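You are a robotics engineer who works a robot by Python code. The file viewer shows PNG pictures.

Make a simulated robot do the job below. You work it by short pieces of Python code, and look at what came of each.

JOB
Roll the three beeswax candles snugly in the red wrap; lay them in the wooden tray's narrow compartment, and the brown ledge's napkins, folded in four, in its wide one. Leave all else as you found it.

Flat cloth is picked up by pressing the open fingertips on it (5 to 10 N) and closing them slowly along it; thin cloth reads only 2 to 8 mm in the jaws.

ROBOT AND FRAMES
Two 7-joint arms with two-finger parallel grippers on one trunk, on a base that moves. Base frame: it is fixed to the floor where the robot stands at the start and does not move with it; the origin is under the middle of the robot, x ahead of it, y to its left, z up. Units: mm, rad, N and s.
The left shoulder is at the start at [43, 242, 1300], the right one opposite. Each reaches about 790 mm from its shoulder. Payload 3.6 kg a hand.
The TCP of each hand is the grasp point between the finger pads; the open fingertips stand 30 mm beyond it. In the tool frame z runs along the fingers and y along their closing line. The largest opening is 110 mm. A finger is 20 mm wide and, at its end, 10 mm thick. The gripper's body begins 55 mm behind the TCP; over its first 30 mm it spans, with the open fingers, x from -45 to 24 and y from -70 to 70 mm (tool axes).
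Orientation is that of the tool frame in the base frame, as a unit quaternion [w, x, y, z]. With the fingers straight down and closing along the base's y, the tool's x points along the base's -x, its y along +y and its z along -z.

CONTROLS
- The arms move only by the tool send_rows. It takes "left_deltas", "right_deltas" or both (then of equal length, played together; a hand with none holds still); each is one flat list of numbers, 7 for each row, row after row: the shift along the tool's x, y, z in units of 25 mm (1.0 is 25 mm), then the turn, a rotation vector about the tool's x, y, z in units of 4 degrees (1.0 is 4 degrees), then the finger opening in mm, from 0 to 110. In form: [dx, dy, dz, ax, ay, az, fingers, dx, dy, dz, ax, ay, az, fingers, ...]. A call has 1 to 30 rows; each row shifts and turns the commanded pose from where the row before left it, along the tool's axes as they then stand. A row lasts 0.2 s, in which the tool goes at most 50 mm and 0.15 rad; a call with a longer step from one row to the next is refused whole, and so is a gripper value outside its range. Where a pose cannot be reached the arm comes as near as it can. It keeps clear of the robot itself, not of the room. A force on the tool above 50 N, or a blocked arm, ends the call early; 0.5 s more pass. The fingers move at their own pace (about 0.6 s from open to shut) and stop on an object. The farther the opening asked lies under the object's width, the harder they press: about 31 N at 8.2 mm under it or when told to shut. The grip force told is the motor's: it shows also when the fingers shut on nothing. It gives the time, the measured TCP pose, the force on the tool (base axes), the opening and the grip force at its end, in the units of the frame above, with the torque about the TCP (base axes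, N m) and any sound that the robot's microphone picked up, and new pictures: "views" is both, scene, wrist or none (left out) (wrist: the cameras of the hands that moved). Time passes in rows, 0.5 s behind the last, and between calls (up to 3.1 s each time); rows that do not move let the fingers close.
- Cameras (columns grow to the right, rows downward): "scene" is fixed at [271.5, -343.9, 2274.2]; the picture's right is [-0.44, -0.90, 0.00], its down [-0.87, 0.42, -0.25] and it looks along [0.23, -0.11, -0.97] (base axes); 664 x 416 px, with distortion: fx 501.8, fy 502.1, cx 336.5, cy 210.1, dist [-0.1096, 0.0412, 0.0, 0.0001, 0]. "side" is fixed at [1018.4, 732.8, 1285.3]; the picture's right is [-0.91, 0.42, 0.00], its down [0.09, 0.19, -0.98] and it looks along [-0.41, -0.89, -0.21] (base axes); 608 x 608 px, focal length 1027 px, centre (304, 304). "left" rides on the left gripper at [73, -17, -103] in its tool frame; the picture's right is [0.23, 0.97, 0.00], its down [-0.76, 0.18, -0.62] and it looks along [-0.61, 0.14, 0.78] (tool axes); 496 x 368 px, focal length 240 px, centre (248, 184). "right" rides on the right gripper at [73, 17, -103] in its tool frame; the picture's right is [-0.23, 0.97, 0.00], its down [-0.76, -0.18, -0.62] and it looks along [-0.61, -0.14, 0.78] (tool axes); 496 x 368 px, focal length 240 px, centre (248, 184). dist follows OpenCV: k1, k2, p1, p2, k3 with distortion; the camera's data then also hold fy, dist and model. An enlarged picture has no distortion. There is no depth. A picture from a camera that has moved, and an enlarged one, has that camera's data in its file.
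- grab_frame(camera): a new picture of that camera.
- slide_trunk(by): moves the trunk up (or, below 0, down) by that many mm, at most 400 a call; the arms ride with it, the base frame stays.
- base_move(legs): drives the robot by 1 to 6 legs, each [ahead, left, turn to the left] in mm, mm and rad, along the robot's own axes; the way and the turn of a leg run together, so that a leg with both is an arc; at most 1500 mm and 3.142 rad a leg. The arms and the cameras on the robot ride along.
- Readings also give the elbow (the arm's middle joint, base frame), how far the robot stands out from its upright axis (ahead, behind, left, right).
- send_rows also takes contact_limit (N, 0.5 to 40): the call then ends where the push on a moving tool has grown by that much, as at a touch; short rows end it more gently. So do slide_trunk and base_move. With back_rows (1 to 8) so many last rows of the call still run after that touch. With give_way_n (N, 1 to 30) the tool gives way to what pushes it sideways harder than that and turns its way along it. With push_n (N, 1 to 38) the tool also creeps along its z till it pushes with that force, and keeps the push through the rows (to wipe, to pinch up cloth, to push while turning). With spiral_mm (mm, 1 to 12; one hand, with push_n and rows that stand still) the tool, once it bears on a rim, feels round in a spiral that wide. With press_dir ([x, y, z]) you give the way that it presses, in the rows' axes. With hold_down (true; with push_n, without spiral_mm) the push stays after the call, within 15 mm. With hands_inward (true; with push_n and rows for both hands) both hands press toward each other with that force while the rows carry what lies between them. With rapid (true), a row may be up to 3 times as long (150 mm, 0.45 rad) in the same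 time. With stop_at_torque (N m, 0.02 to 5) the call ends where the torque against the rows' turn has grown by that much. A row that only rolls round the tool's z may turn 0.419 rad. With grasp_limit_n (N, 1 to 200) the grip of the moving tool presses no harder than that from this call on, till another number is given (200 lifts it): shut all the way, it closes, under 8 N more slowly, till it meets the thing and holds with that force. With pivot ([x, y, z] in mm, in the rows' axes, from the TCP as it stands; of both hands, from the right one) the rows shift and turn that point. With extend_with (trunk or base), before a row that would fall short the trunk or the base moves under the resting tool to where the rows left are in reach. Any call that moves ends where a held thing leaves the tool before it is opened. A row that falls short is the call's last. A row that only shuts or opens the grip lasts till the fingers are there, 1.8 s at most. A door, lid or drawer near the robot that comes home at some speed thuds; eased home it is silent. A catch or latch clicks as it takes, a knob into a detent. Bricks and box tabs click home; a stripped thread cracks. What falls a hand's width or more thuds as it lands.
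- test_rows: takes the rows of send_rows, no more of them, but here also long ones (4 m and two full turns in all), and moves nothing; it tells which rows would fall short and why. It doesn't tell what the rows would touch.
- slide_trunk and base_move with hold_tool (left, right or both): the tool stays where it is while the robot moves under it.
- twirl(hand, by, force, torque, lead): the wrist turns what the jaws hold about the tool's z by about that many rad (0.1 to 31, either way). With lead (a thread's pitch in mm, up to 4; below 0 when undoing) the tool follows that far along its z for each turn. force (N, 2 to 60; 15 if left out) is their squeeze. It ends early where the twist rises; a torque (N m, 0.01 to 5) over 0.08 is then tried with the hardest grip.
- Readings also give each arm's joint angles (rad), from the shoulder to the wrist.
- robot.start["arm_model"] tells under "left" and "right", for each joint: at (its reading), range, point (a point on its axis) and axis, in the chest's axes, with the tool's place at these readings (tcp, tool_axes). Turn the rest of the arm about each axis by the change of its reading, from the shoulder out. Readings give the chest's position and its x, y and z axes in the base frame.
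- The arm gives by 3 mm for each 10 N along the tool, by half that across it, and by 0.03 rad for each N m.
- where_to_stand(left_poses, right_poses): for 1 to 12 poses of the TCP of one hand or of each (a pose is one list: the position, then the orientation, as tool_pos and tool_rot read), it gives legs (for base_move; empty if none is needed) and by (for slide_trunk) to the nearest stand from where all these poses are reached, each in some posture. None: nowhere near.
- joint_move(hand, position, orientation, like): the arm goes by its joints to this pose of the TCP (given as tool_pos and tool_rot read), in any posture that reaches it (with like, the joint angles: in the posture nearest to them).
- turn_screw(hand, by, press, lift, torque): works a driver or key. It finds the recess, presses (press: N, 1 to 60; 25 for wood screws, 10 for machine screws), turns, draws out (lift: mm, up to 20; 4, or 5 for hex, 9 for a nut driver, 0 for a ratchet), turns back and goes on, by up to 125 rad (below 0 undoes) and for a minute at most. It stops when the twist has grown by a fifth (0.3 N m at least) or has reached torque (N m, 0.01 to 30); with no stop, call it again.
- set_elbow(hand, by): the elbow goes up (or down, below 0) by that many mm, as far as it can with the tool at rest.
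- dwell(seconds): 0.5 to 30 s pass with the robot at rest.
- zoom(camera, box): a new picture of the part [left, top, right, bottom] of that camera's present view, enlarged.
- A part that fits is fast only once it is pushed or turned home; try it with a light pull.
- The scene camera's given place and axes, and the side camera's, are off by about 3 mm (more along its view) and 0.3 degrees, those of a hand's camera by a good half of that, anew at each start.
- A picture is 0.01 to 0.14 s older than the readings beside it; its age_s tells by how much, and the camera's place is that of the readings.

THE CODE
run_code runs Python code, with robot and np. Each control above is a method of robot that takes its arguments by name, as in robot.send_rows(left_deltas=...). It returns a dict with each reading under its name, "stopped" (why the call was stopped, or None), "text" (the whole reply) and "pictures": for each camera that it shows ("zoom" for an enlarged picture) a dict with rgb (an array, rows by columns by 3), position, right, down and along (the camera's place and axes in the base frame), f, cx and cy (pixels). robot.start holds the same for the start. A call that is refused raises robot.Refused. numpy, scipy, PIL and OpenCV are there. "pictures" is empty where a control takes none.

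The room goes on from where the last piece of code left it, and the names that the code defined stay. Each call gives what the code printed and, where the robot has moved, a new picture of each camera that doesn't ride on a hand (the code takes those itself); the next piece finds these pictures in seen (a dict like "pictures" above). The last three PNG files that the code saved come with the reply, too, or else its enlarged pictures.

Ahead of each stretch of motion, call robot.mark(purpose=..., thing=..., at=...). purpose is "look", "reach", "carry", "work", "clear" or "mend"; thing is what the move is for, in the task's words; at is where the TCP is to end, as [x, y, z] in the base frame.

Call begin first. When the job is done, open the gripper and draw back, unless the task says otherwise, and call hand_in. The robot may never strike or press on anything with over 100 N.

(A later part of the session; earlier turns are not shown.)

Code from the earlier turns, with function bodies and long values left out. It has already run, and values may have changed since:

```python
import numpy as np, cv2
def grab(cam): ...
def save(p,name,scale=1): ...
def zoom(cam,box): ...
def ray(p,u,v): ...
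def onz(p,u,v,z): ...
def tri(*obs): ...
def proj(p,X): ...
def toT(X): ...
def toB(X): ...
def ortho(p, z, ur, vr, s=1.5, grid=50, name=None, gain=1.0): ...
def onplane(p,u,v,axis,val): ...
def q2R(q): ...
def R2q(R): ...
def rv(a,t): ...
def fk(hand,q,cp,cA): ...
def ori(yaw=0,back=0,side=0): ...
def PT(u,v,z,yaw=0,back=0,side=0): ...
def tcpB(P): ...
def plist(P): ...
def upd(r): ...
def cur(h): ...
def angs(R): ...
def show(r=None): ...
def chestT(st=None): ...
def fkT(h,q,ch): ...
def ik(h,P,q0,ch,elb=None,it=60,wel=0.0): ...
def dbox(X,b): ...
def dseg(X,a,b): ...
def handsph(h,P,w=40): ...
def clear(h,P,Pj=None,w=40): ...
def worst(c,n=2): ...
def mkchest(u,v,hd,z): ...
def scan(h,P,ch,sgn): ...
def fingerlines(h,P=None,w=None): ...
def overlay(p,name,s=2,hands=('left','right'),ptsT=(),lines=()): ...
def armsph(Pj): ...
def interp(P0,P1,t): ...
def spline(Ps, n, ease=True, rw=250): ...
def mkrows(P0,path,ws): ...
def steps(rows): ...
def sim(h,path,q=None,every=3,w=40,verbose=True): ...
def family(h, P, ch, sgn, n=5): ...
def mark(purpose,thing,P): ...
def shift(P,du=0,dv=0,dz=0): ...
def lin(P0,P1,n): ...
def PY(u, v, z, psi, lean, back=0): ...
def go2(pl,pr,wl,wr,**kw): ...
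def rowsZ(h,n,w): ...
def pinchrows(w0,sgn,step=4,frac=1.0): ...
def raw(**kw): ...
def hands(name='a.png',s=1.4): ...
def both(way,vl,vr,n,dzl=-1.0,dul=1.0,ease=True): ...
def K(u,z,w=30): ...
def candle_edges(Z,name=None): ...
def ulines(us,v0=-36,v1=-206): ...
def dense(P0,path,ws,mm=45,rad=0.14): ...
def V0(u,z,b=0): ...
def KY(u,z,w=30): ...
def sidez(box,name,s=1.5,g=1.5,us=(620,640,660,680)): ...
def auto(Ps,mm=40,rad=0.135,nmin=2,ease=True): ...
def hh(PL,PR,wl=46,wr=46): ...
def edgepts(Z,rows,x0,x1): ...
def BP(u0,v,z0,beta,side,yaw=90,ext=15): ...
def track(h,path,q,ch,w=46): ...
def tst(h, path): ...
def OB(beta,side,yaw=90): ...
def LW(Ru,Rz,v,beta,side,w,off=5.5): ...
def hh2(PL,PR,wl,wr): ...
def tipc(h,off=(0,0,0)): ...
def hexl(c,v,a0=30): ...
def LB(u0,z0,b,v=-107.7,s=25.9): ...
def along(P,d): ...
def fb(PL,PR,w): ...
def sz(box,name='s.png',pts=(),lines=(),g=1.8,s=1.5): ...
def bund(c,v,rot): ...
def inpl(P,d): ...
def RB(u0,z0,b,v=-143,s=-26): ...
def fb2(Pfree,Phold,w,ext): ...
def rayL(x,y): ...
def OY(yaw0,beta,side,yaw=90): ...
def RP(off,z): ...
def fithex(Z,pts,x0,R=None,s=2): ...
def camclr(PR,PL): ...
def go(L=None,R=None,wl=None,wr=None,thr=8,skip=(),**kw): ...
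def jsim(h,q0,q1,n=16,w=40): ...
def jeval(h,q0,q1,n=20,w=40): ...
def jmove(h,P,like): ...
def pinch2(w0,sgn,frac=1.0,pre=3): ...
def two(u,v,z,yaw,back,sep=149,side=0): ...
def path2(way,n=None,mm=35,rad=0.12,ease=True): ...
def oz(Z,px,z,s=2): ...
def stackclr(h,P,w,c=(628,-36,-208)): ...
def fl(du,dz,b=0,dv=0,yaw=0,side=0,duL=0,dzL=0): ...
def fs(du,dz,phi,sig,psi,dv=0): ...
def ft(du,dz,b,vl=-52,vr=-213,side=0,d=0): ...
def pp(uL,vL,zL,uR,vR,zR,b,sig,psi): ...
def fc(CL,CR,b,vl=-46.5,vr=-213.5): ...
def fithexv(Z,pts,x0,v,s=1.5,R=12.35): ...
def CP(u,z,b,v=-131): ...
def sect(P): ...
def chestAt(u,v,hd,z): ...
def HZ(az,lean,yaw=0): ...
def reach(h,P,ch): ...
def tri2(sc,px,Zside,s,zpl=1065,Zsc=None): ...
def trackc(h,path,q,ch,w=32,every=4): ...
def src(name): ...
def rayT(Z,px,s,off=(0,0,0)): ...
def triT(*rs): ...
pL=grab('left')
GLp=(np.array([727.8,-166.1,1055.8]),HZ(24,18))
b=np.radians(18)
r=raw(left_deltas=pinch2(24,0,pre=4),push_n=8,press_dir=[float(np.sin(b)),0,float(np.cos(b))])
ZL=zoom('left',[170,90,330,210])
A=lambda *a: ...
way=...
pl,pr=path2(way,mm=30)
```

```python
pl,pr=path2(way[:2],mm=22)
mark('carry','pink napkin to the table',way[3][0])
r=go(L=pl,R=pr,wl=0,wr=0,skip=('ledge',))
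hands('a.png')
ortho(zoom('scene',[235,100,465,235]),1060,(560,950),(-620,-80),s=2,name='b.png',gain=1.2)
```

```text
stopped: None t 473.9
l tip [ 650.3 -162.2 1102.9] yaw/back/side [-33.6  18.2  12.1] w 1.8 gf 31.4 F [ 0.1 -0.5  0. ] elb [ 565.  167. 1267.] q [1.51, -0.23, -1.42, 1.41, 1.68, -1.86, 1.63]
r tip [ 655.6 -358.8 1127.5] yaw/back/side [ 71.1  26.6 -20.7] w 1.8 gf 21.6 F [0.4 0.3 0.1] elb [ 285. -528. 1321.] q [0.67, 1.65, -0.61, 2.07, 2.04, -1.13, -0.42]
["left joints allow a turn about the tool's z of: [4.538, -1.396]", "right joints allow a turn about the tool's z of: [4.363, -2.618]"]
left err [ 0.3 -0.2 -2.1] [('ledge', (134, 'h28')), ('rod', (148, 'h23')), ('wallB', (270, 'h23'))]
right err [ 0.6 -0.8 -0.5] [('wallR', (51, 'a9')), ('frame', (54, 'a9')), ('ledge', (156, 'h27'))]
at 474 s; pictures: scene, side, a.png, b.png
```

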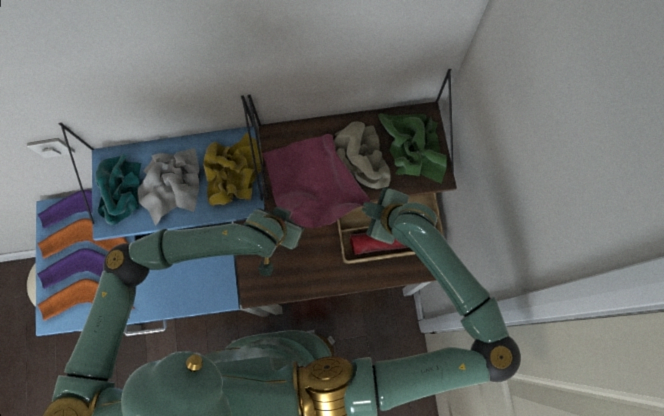

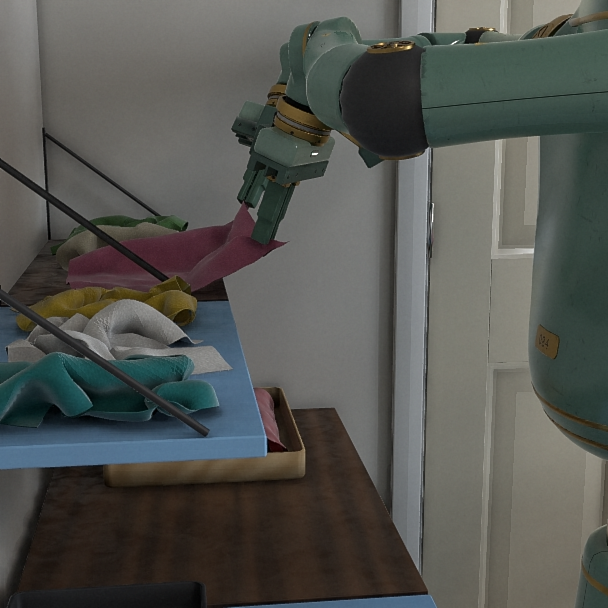

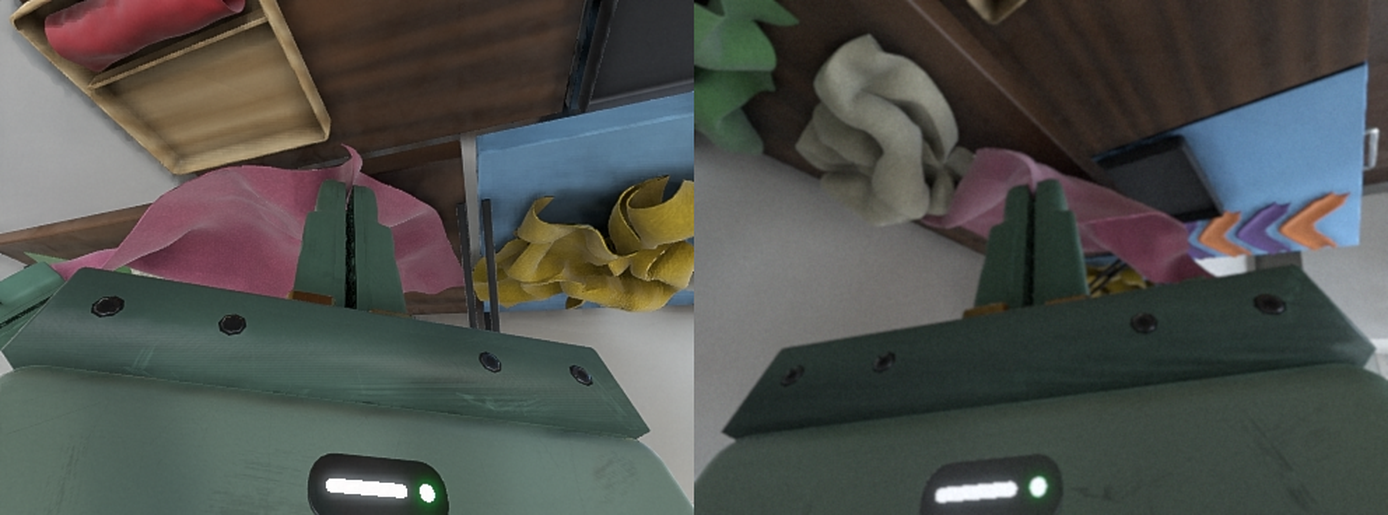

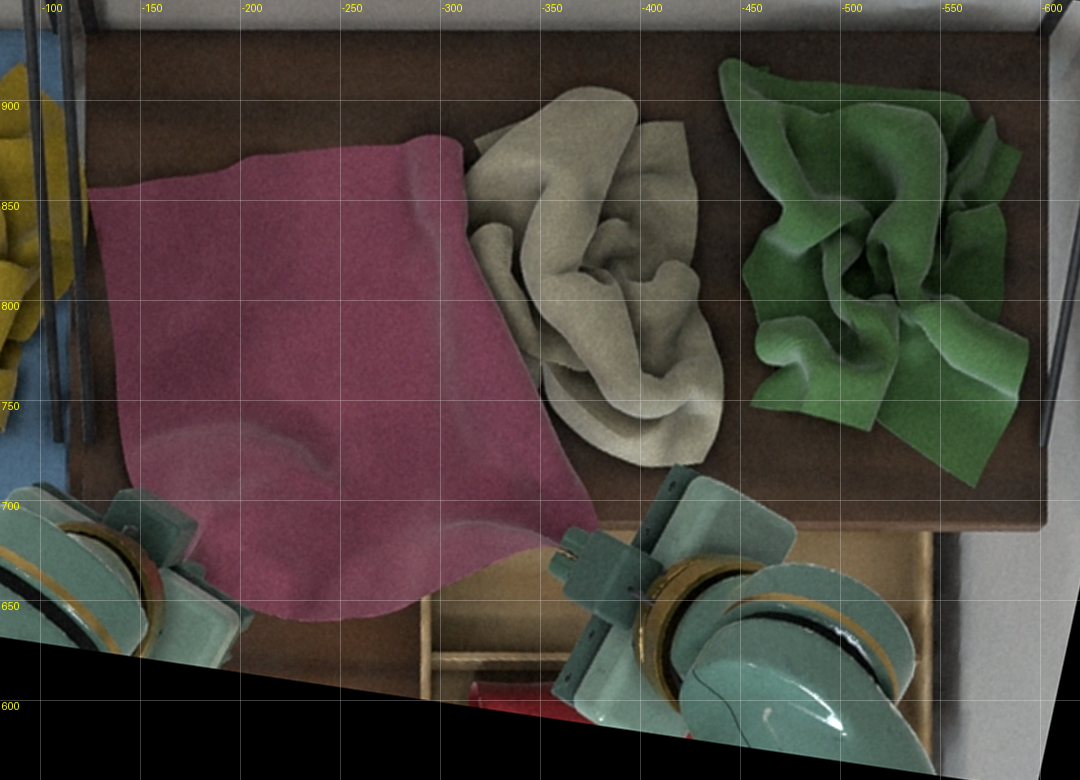

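```python
way=[((A(590,-163,1098),HZ(35,22)),(A(594,-372,1119),OB(16,-24,82))),
     ((A(535,-155,1070),HZ(36,20)),(A(539,-368,1091),OB(6,-27,90))),
     ((A(512,-105,1035),HZ(36,16)),(A(516,-319,1056),OB(2,-30,90))),
     ((A(505,-25,1018),HZ(36,14)),(A(509,-239,1039),OB(0,-32,90)))]
pl,pr=path2(way,mm=18);print(len(pl))
mark('carry','pink napkin to the table',way[3][0])
r=go(L=pl,R=pr,wl=0,wr=0,skip=('ledge',))
hands('a.png')
sz([200,220,520,540],'b.png',g=1.6,s=1.4)
```

```text
24
NOT SENT: left hand would fall short: row 16, 17, 18, 19, 20, 21, 22, 23, 24 (row 16: the arm would meet the robot's body; short by 16.0 mm and 0.017 rad; the last pose is in reach with the trunk moved by 100.0 mm; with extend_with the robot looks for a place from which the rows are in reach)
at 474 s; pictures: scene, side, a.png, b.png
```

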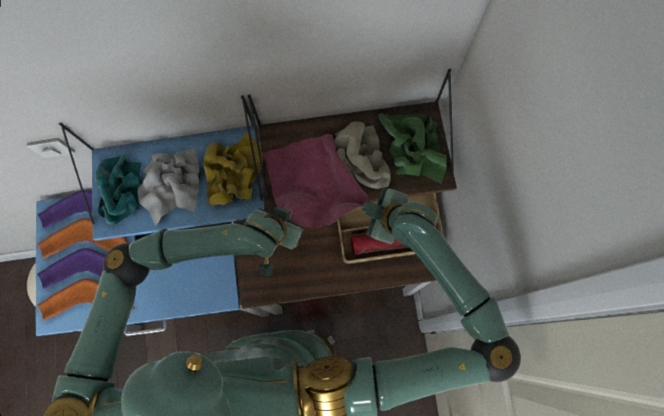

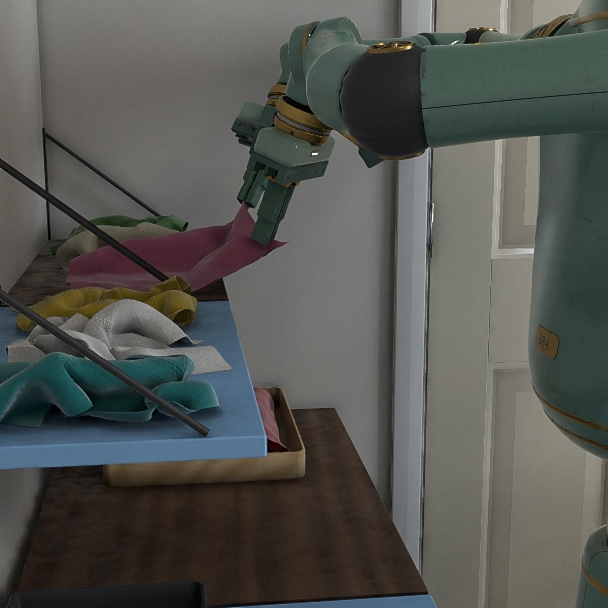

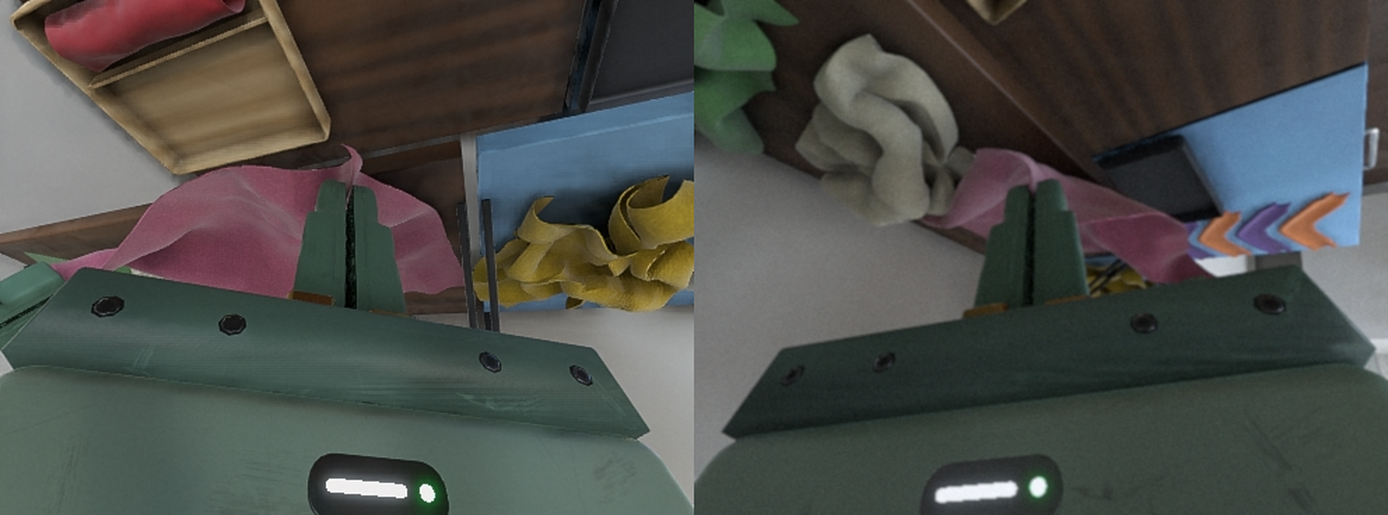

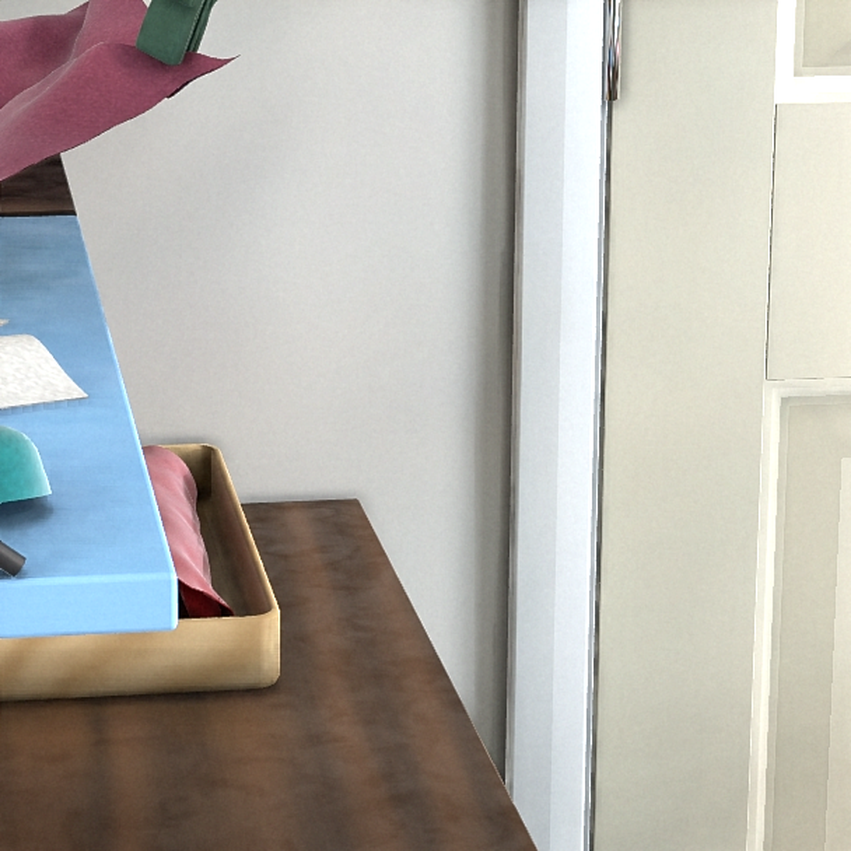

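```python
way=[((A(592,-163,1098),HZ(38,20)),(A(596,-372,1119),OB(16,-24,82))),
     ((A(542,-155,1070),HZ(42,14)),(A(546,-368,1091),OB(6,-27,90))),
     ((A(522,-105,1035),HZ(46,9)),(A(526,-319,1056),OB(2,-30,90))),
     ((A(515,-25,1018),HZ(48,6)),(A(519,-239,1039),OB(0,-32,90)))]
pl,pr=path2(way,mm=18);print(len(pl))
qL=sim('left',pl,every=6,w=3)
mark('carry','pink napkin to the table',way[3][0])
r=go(L=pl,R=pr,wl=0,wr=0,skip=('ledge',))
if r is not None:
    hands('a.png')
    sz([200,220,520,540],'b.png',g=1.6,s=1.4)
```

```text
23
0 [ 646. -162. 1103.] e0 elb [ 565.  168. 1267.] [1.51, -0.23, -1.42, 1.42, 1.68, -1.86, 1.64] [('ledge', (139, 'h25')), ('rod', (150, 'h23'))]
6 [ 602. -163. 1099.] e0 elb [ 565.  169. 1267.] [1.51, -0.23, -1.45, 1.55, 1.73, -1.89, 1.69] [('ledge', (152, 'h23')), ('rod', (171, 'h23'))]
12 [ 532. -142. 1056.] e0 elb [ 564.  171. 1249.] [1.46, -0.22, -1.54, 1.69, 1.83, -1.91, 1.75] [('ledge', (153, 'h23')), ('rod', (185, 'h23'))]
18 [ 517.  -63. 1022.] e0 elb [ 573.  237. 1230.] [1.41, -0.0, -1.59, 1.94, 1.85, -1.92, 1.73] [('ledge', (140, 'h23')), ('rod', (192, 'h23'))]
22 [ 515.  -25. 1018.] e0 elb [ 574.  272. 1228.] [1.4, 0.11, -1.6, 2.04, 1.87, -1.92, 1.71] [('ledge', (137, 'h23')), ('rod', (191, 'a9'))]
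left min [('ledge', (137, 'h23', 22)), ('rod', (150, 'h23', 0)), ('wallB', (274, 'h23', 0)), ('table', (337, 'h27', 20))]
stopped: None t 479.2
l tip [ 515.5  -24.1 1018.2] yaw/back/side [-48.3   4.1   4. ] w 1.8 gf 30.8 F [-0.3 -0.4 -0.3] elb [ 576.  271. 1234.] q [1.43, 0.1, -1.62, 2.04, 1.88, -1.9, 1.71]
r tip [ 519.2 -239.6 1038.1] yaw/back/side [ 90.1  -0.2 -31.6] w 1.8 gf 21.3 F [ 0.6  0.5 -0.2] elb [ 298. -529. 1293.] q [0.58, 1.57, -0.81, 2.32, 2.16, -1.18, -0.66]
["left joints allow a turn about the tool's z of: [5.061, -0.175]", "right joints allow a turn about the tool's z of: [3.665, -2.269]"]
left err [0.5 0.9 0.2] [('ledge', (137, 'h23')), ('rod', (195, 'a9')), ('wallB', (313, 'a9'))]
right err [ 0.2 -0.6 -0.9] [('frame', (49, 'a9')), ('wallR', (52, 'a9')), ('ledge', (122, 'h9'))]
at 480 s; pictures: scene, side, a.png, b.png
```

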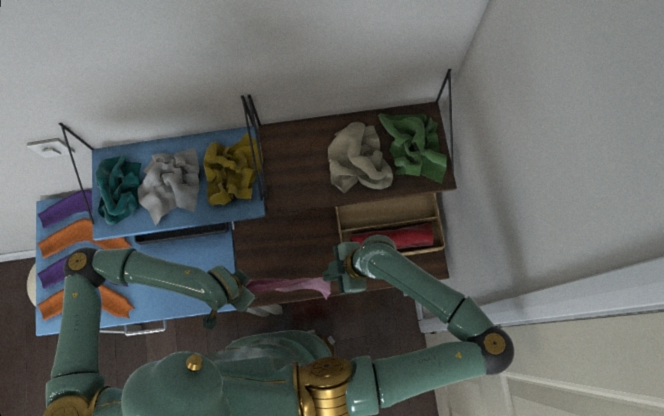

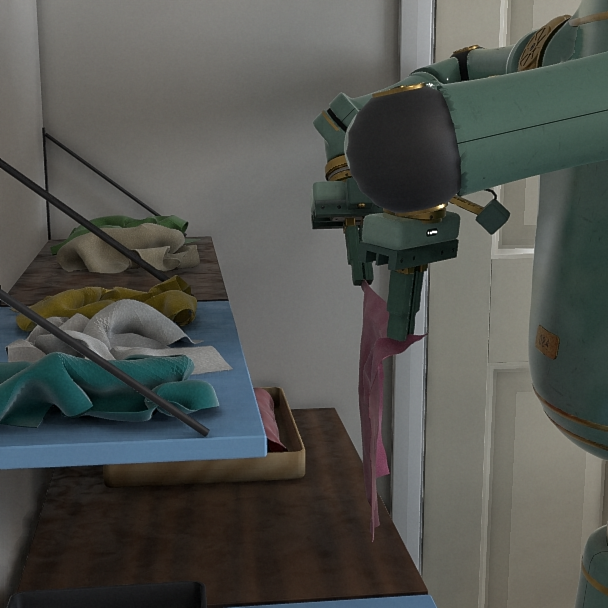

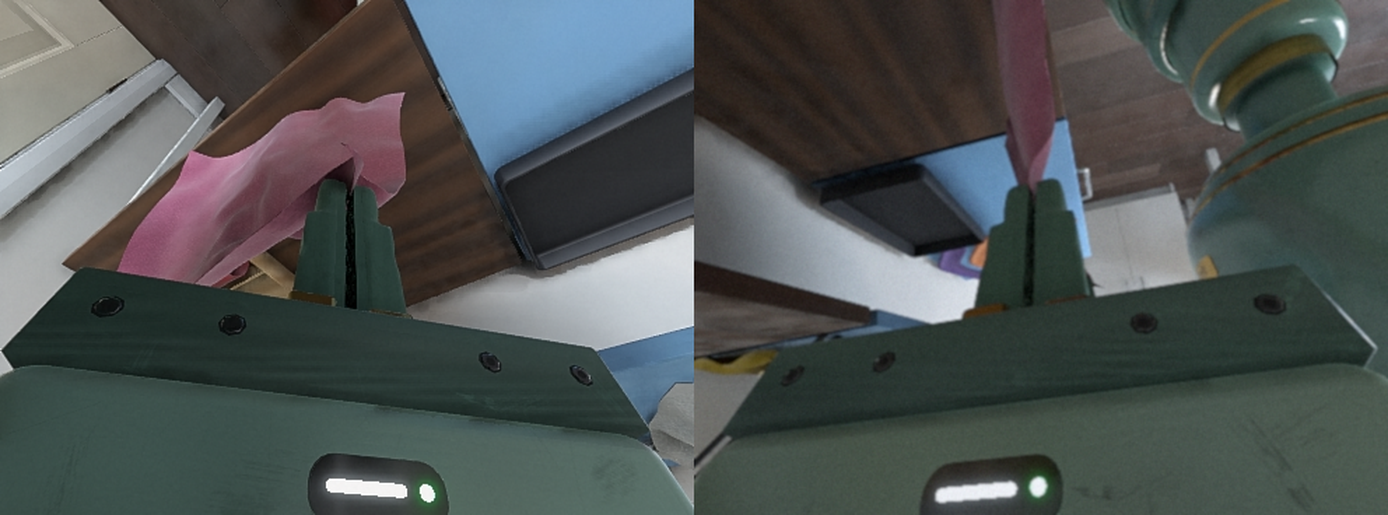

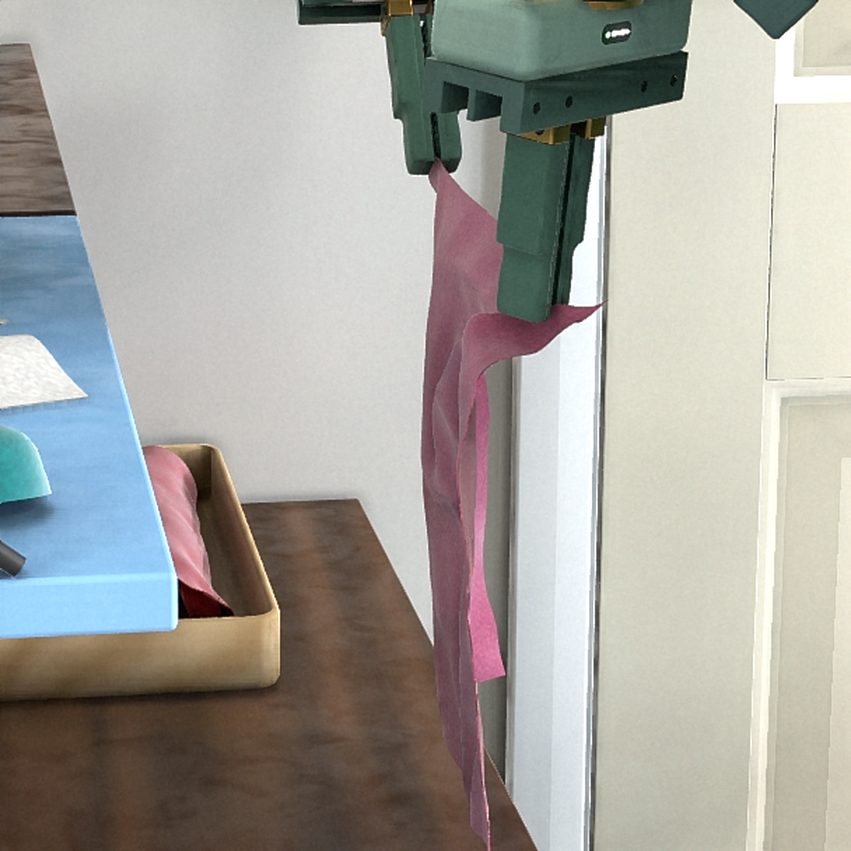

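```python
pL=grab('left');pS=grab('side')
ZL=zoom('left',[70,50,330,245]);ZL['rgb']=np.clip(ZL['rgb']*1.3,0,255).astype(np.uint8);overlay(ZL,'a.png',2,hands=())
Zs=sz([240,270,520,550],'b.png',g=1.6,s=1.6)
ortho(zoom('scene',[225,245,365,315]),900,(440,620),(-330,30),s=3,name='c.png',gain=1.5)
```

```text
at 482 s; pictures: a.png, b.png, c.png
```

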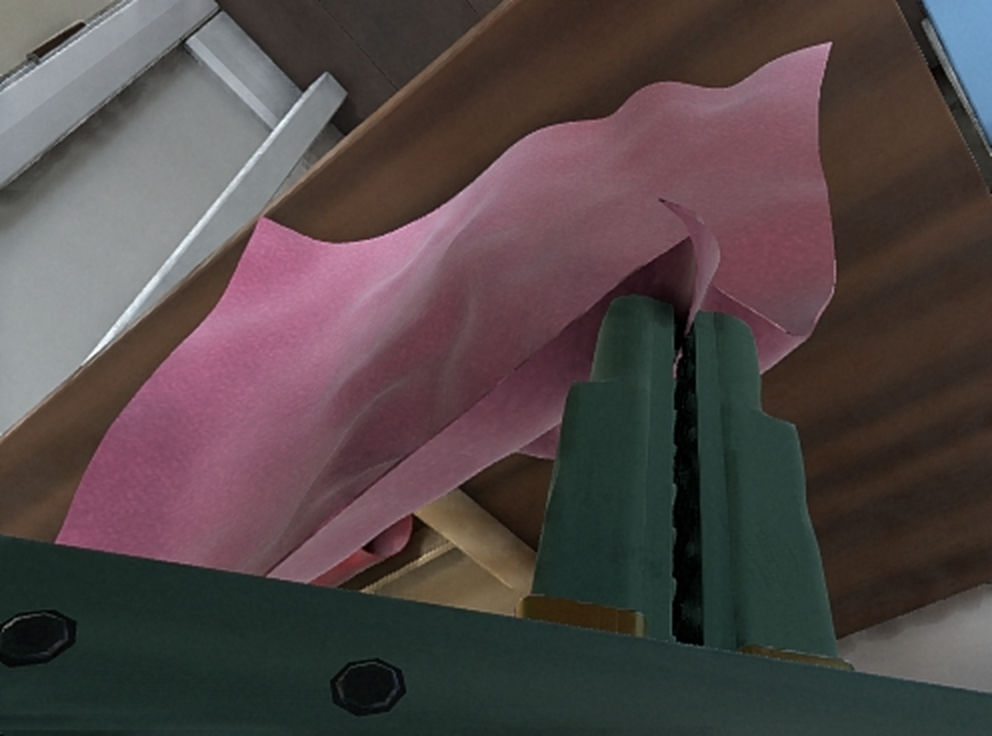

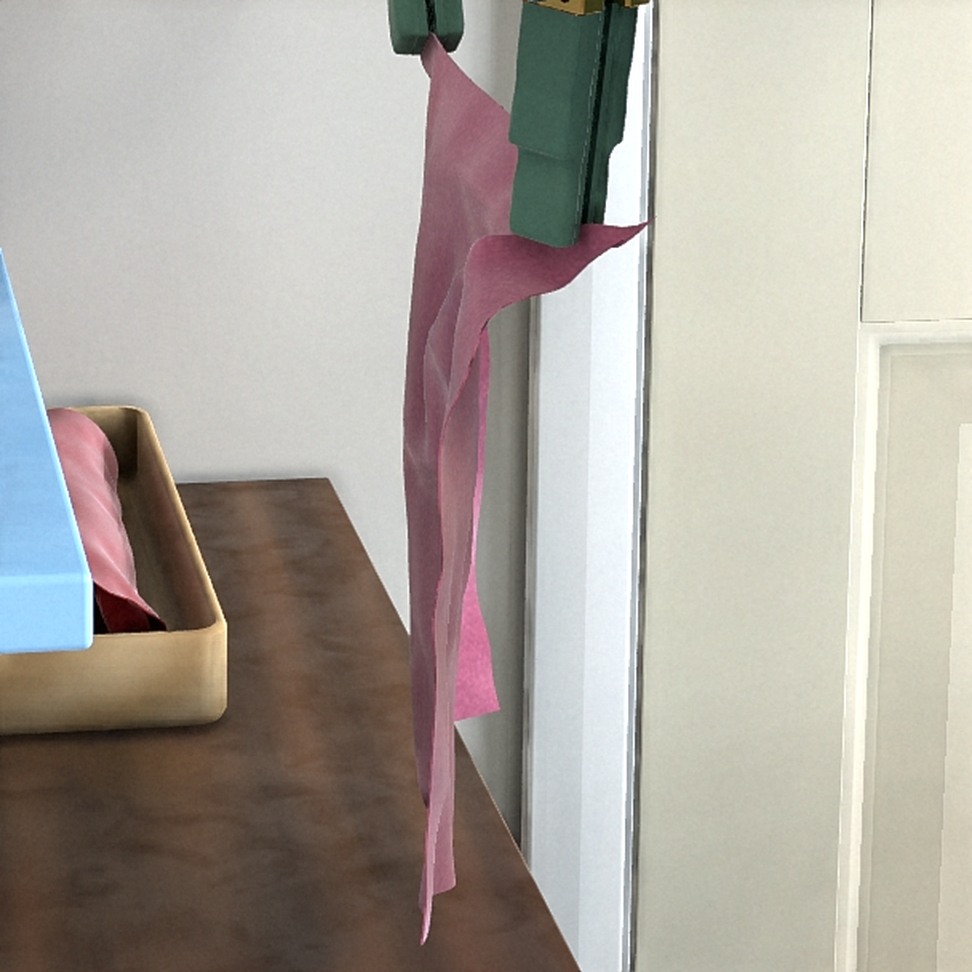

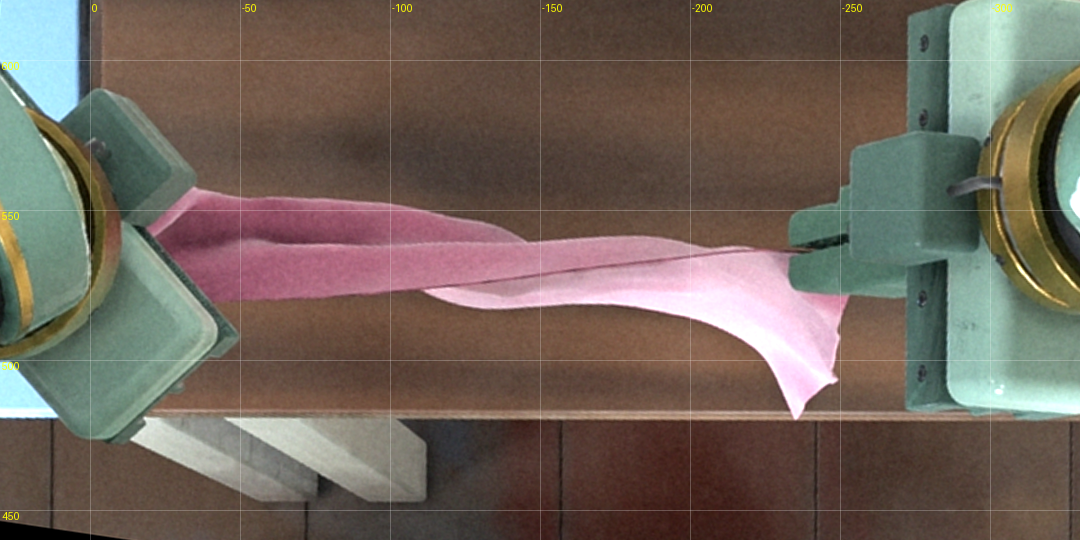

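```python
for nm,a,b in(('BL',(830,43),(423,944)),('BR',(263,217),(500,710)),('TL',(660,200),(655,220))):
    print(nm,triT(rayT(ZL,a,2,(3,-10,1)),rayT(Zs,b,1.6)))
print(cur('left')[0]+A(3,-10,1),cur('right')[0])
o,d=rayT(Zs,(432,35),1.6);t=(-240-o[1])/d[1];print(o+t*d)
o,d=rayT(Zs,(575,240),1.6);t=(-34-o[1])/d[1];print(o+t*d)
```

```text
BL (array([561. ,  -2.5, 803.4]), [0.4, 0.4])
BR (array([ 490.5, -233.3,  786.5]), [1.3, 1.3])
TL (array([ 490.4,  -16.8, 1028.4]), [0.9, 0.9])
[ 518.5  -34.1 1019.2] [ 519.2 -239.6 1038.1]
[ 517.2 -240.  1043.2]
[ 510.2  -34.  1018.1]
at 482 s; pictures: none, as the robot has not moved
```

```python
way=[((A(494,-32,995),ori(-46,-16,2)),(A(523,-247,1020),OB(0,-32,90))),
     ((A(502,-34,965),ori(-44,-18,2)),(A(535,-249,992),OB(2,-32,90))),
     ((A(550,-34,910),ori(-42,-8,3)),(A(587,-249,940),OB(6,-32,90))),
     ((A(614,-34,840),ori(-40,6,4)),(A(655,-249,874),OB(10,-32,90)))]
pl,pr=path2(way,mm=12);print(len(pl))
qL=sim('left',pl,every=4,w=3);qR=sim('right',pr,every=4,w=3)
print(robot.test_rows(left_deltas=mkrows(cur('left'),pl,0),right_deltas=mkrows(cur('right'),pr,0))['text'])
print([round(float(np.linalg.norm(a[0]+A(3,-10,1)-b[0]))) for a,b in zip(pl,pr)])
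```

```text
35
0 [ 513.  -25. 1018.] e0 elb [ 576.  270. 1233.] [1.42, 0.1, -1.61, 2.03, 1.89, -1.9, 1.7] [('ledge', (138, 'h23')), ('rod', (195, 'a9'))]
4 [ 503.  -27. 1015.] e0 elb [ 575.  268. 1228.] [1.4, 0.09, -1.6, 1.99, 1.96, -1.89, 1.66] [('ledge', (137, 'h23')), ('rod', (192, 'a9'))]
8 [ 496.  -30. 1007.] e0 elb [ 572.  267. 1216.] [1.36, 0.09, -1.58, 1.91, 2.05, -1.87, 1.59] [('ledge', (127, 'h23')), ('rod', (186, 'a9'))]
12 [495. -33. 989.] e0 elb [ 566.  264. 1198.] [1.3, 0.08, -1.58, 1.78, 2.12, -1.87, 1.49] [('ledge', (112, 'h24')), ('rod', (179, 'a9'))]
16 [511. -34. 950.] e0 elb [ 556.  263. 1174.] [1.22, 0.08, -1.59, 1.69, 2.0, -1.84, 1.43] [('ledge', (90, 'h24')), ('rod', (158, 'h6'))]
20 [541. -34. 919.] e0 elb [ 549.  264. 1158.] [1.17, 0.08, -1.6, 1.63, 1.84, -1.8, 1.37] [('ledge', (71, 'h24')), ('rod', (141, 'h6'))]
24 [568. -34. 890.] e0 elb [ 541.  263. 1144.] [1.12, 0.08, -1.6, 1.57, 1.66, -1.74, 1.32] [('ledge', (60, 'h24')), ('rod', (129, 'h0'))]
28 [590. -34. 866.] e0 elb [ 534.  261. 1132.] [1.07, 0.07, -1.61, 1.5, 1.51, -1.67, 1.27] [('ledge', (58, 'h0')), ('rod', (119, 'h0'))]
32 [608. -34. 847.] e0 elb [ 529.  258. 1124.] [1.04, 0.06, -1.62, 1.44, 1.4, -1.6, 1.23] [('ledge', (50, 'h0')), ('rod', (114, 'h0'))]
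34 [614. -34. 840.] e0 elb [ 527.  256. 1122.] [1.03, 0.06, -1.63, 1.42, 1.35, -1.58, 1.22] [('ledge', (48, 'h0')), ('rod', (113, 'h0'))]
left min [('ledge', (48, 'h0', 34)), ('rod', (113, 'h0', 33)), ('bin', (151, 'h23', 34)), ('table', (158, 'h27', 34))]
0 [ 519. -240. 1038.] e0 elb [ 298. -528. 1293.] [0.58, 1.57, -0.81, 2.31, 2.16, -1.18, -0.67] [('frame', (49, 'a9')), ('wallR', (52, 'a9'))]
4 [ 520. -242. 1036.] e0 elb [ 297. -528. 1294.] [0.58, 1.58, -0.82, 2.31, 2.17, -1.17, -0.69] [('frame', (49, 'a9')), ('wallR', (52, 'a9'))]
8 [ 521. -245. 1030.] e0 elb [ 297. -528. 1292.] [0.57, 1.57, -0.83, 2.29, 2.16, -1.16, -0.71] [('frame', (49, 'a9')), ('wallR', (52, 'a9'))]
12 [ 525. -248. 1015.] e0 elb [ 300. -528. 1286.] [0.55, 1.56, -0.85, 2.26, 2.12, -1.12, -0.75] [('frame', (48, 'a9')), ('wallR', (52, 'a9'))]
16 [ 546. -249.  978.] e0 elb [ 312. -524. 1256.] [0.51, 1.46, -0.88, 2.16, 2.01, -1.07, -0.81] [('frame', (48, 'a9')), ('wallR', (56, 'a9'))]
20 [ 578. -249.  949.] e0 elb [ 328. -514. 1223.] [0.52, 1.34, -0.89, 2.03, 1.95, -1.08, -0.86] [('frame', (54, 'a9')), ('ledge', (55, 'h9'))]
24 [ 606. -249.  921.] e0 elb [ 343. -502. 1195.] [0.53, 1.23, -0.9, 1.9, 1.91, -1.09, -0.92] [('ledge', (32, 'h10')), ('frame', (66, 'a9'))]
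28 [ 630. -249.  898.] e0 elb [ 356. -489. 1172.] [0.54, 1.13, -0.91, 1.78, 1.89, -1.09, -0.99] [('ledge', (16, 'h8')), ('frame', (79, 'a9'))]
32 [ 648. -249.  880.] e0 elb [ 367. -478. 1157.] [0.55, 1.06, -0.91, 1.67, 1.88, -1.09, -1.05] [('ledge', (19, 'h8')), ('frame', (90, 'a9'))]
34 [ 655. -249.  874.] e0 elb [ 371. -473. 1151.] [0.56, 1.04, -0.91, 1.64, 1.87, -1.09, -1.07] [('ledge', (16, 'h0')), ('frame', (95, 'a9'))]
right min [('ledge', (15, 'h8', 29)), ('frame', (48, 'a9', 12)), ('wallR', (52, 'a9', 0)), ('tray', (128, 'h25', 34))]
Traceback (most recent call last):
  File "code231", line 8, in <module>
    print(robot.test_rows(left_deltas=mkrows(cur('left'),pl,0),right_deltas=mkrows(cur('right'),pr,0))['text'])
          ~~~~~~~~~~~~~~~^^^^^^^^^^^^^^^^^^^^^^^^^^^^^^^^^^^^^^^^^^^^^^^^^^^^^^^^^^^^^^^^^^^^^^^^^^^^^
Refused: deltas must be a list of 7 to 210 entries
at 482 s; pictures: none, as the robot has not moved
```

```python
way=[((A(494,-32,995),ori(-46,-16,2)),(A(523,-247,1020),OB(0,-32,90))),
     ((A(502,-34,965),ori(-44,-18,2)),(A(535,-249,992),OB(4,-32,90))),
     ((A(550,-34,910),ori(-42,-8,3)),(A(587,-249,940),OB(12,-32,90))),
     ((A(614,-34,840),ori(-40,6,4)),(A(655,-249,874),OB(20,-32,90)))]
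pl,pr=path2(way[:3],mm=16);print(len(pl))
print([round(float(np.linalg.norm(a[0]+A(3,-10,1)-b[0]))) for a,b in zip(pl,pr)])
mark('work','fold the pink napkin in half',way[3][0])
r=go(L=pl,R=pr,wl=0,wr=0)
if r is not None:
    hands('a.png')
    sz([180,330,460,608],'b.png',g=1.6,s=1.4)
    ortho(zoom('scene',[225,215,365,315]),756,(470,720),(-320,50),s=2.6,name='c.png',gain=1.4)
```

```text
18
[206, 206, 207, 207, 207, 207, 208, 208, 208, 209, 209, 209, 209, 210, 210, 210, 210, 210]
stopped: None t 486.4
l tip [550.2 -34.9 910. ] yaw/back/side [-42.3  -7.8   3.5] w 1.8 gf 31.5 F [-0.2 -0.4  0.1] elb [ 545.  265. 1153.] q [1.14, 0.09, -1.59, 1.61, 1.77, -1.78, 1.34]
r tip [ 586.7 -248.5  940.2] yaw/back/side [ 96.5  10.2 -32.7] w 1.8 gf 21.1 F [0.1 0.1 0.3] elb [ 322. -516. 1225.] q [0.47, 1.35, -0.9, 2.05, 1.83, -0.91, -0.95]
["left joints allow a turn about the tool's z of: [4.363, -1.745]", "right joints allow a turn about the tool's z of: [3.84, -2.094]"]
left err [ 0.2 -0.9  0. ] [('ledge', (66, 'h24')), ('rod', (137, 'h6')), ('bin', (222, 'h23'))]
right err [-0.3  0.5  0.2] [('frame', (54, 'a9')), ('ledge', (55, 'h9')), ('wallR', (64, 'a9'))]
at 487 s; pictures: scene, side, a.png, b.png, c.png
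```

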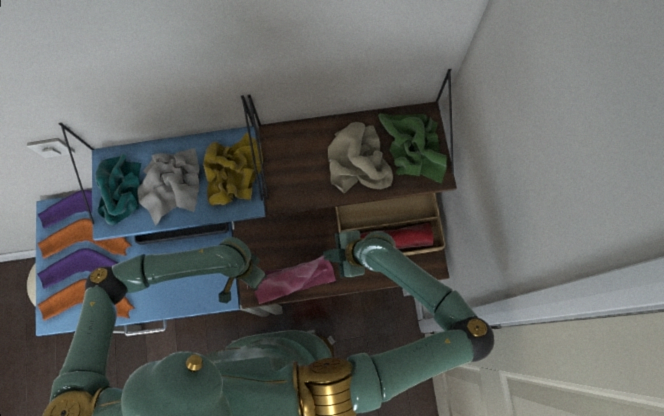

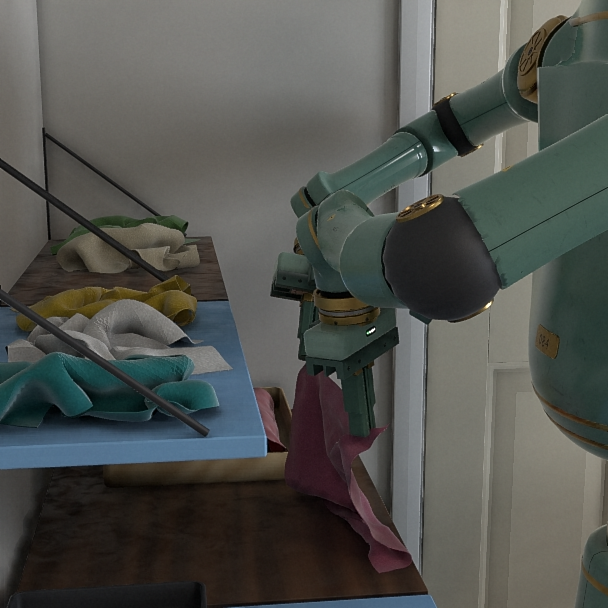

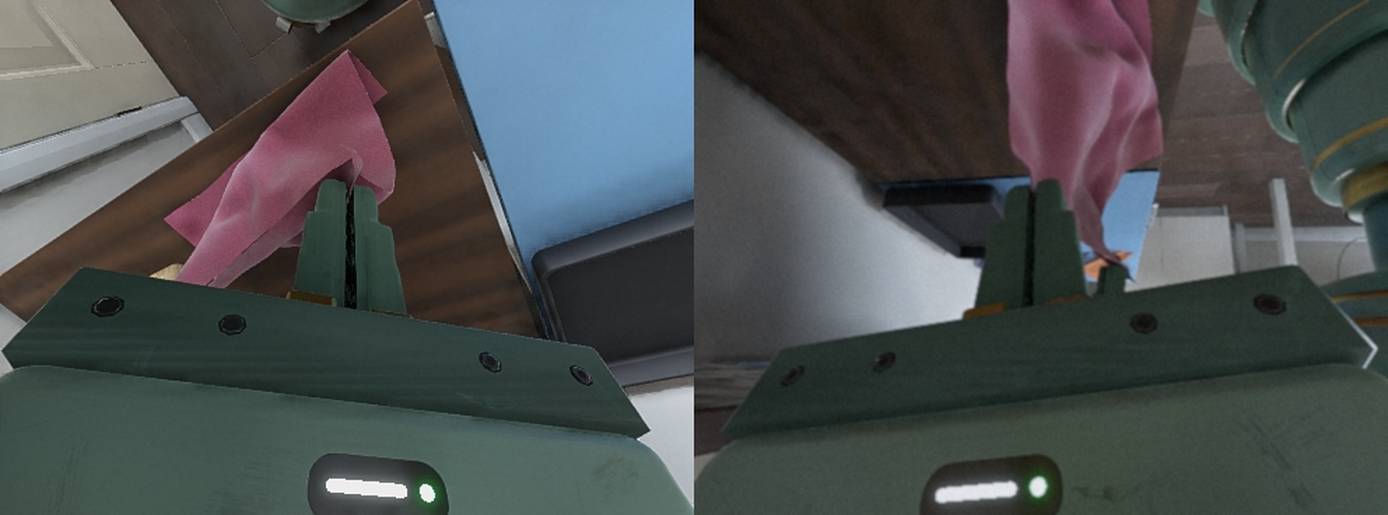

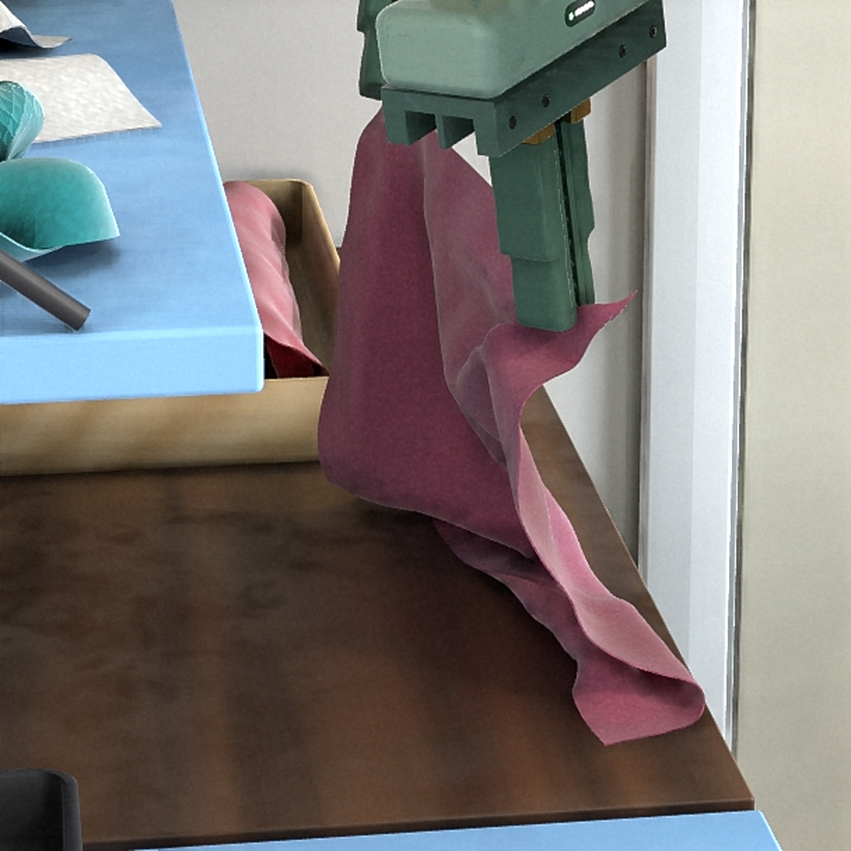

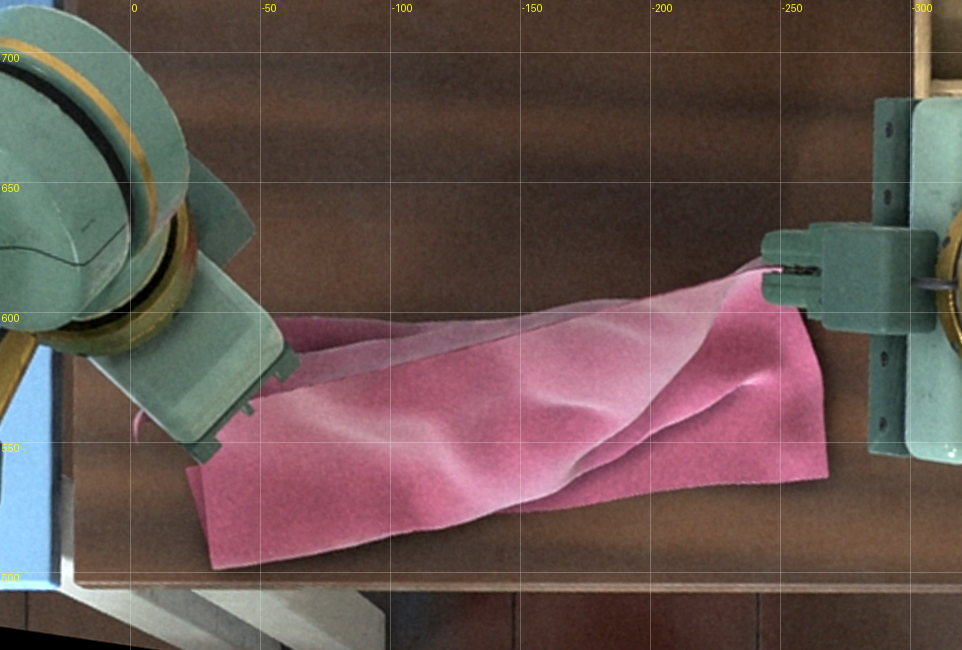

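```python
way=[((A(520,-34,958),ori(-43,-14,3)),(A(564,-248,968),OB(8,-32,90))),
     ((A(508,-34,988),ori(-44,-17,2)),(A(550,-248,992),OB(5,-32,90))),
     ((A(524,-34,984),ori(-44,-16,2)),(A(560,-248,991),OB(6,-32,90))),
     ((A(548,-34,970),ori(-43,-13,2)),(A(582,-248,983),OB(9,-32,90))),
     ((A(574,-34,940),ori(-42,-7,3)),(A(607,-249,962),OB(14,-32,90)))]
pl,pr=path2(way,mm=13);print(len(pl))
print([round(float(np.linalg.norm(a[0]+A(3,-10,1)-b[0]))) for a,b in zip(pl,pr)])
mark('mend','pink napkin, tucked corner',way[-1][0])
r=go(L=pl,R=pr,wl=0,wr=0)
if r is not None:
    hands('a.png')
    sz([180,330,460,608],'b.png',g=1.6,s=1.4)
    ortho(zoom('scene',[225,215,365,315]),756,(470,720),(-320,50),s=2.6,name='c.png',gain=1.4)
```

```text
21
[208, 208, 208, 208, 208, 208, 208, 208, 208, 208, 208, 207, 207, 207, 207, 207, 207, 207, 208, 208, 208]
stopped: None t 491.2
l tip [574.2 -34.1 940.3] yaw/back/side [-42.1  -7.1   2.6] w 1.8 gf 30.8 F [-0.  -0.2  0.1] elb [ 556.  262. 1173.] q [1.21, 0.08, -1.55, 1.58, 1.86, -1.85, 1.35]
r tip [ 607.1 -249.7  961.5] yaw/back/side [ 97.4  11.8 -32.6] w 1.8 gf 20.9 F [0.3 0.5 0.2] elb [ 327. -515. 1225.] q [0.51, 1.34, -0.86, 2.04, 1.85, -0.97, -0.91]
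["left joints allow a turn about the tool's z of: [4.538, -1.745]", "right joints allow a turn about the tool's z of: [3.84, -2.094]"]
left err [ 0.2 -0.1  0.3] [('ledge', (44, 'h24')), ('rod', (116, 'h6')), ('bin', (239, 'h23'))]
right err [ 0.1 -0.7 -0.5] [('ledge', (37, 'h9')), ('frame', (54, 'a9')), ('wallR', (65, 'a9'))]
at 491 s; pictures: scene, side, a.png, b.png, c.png
```

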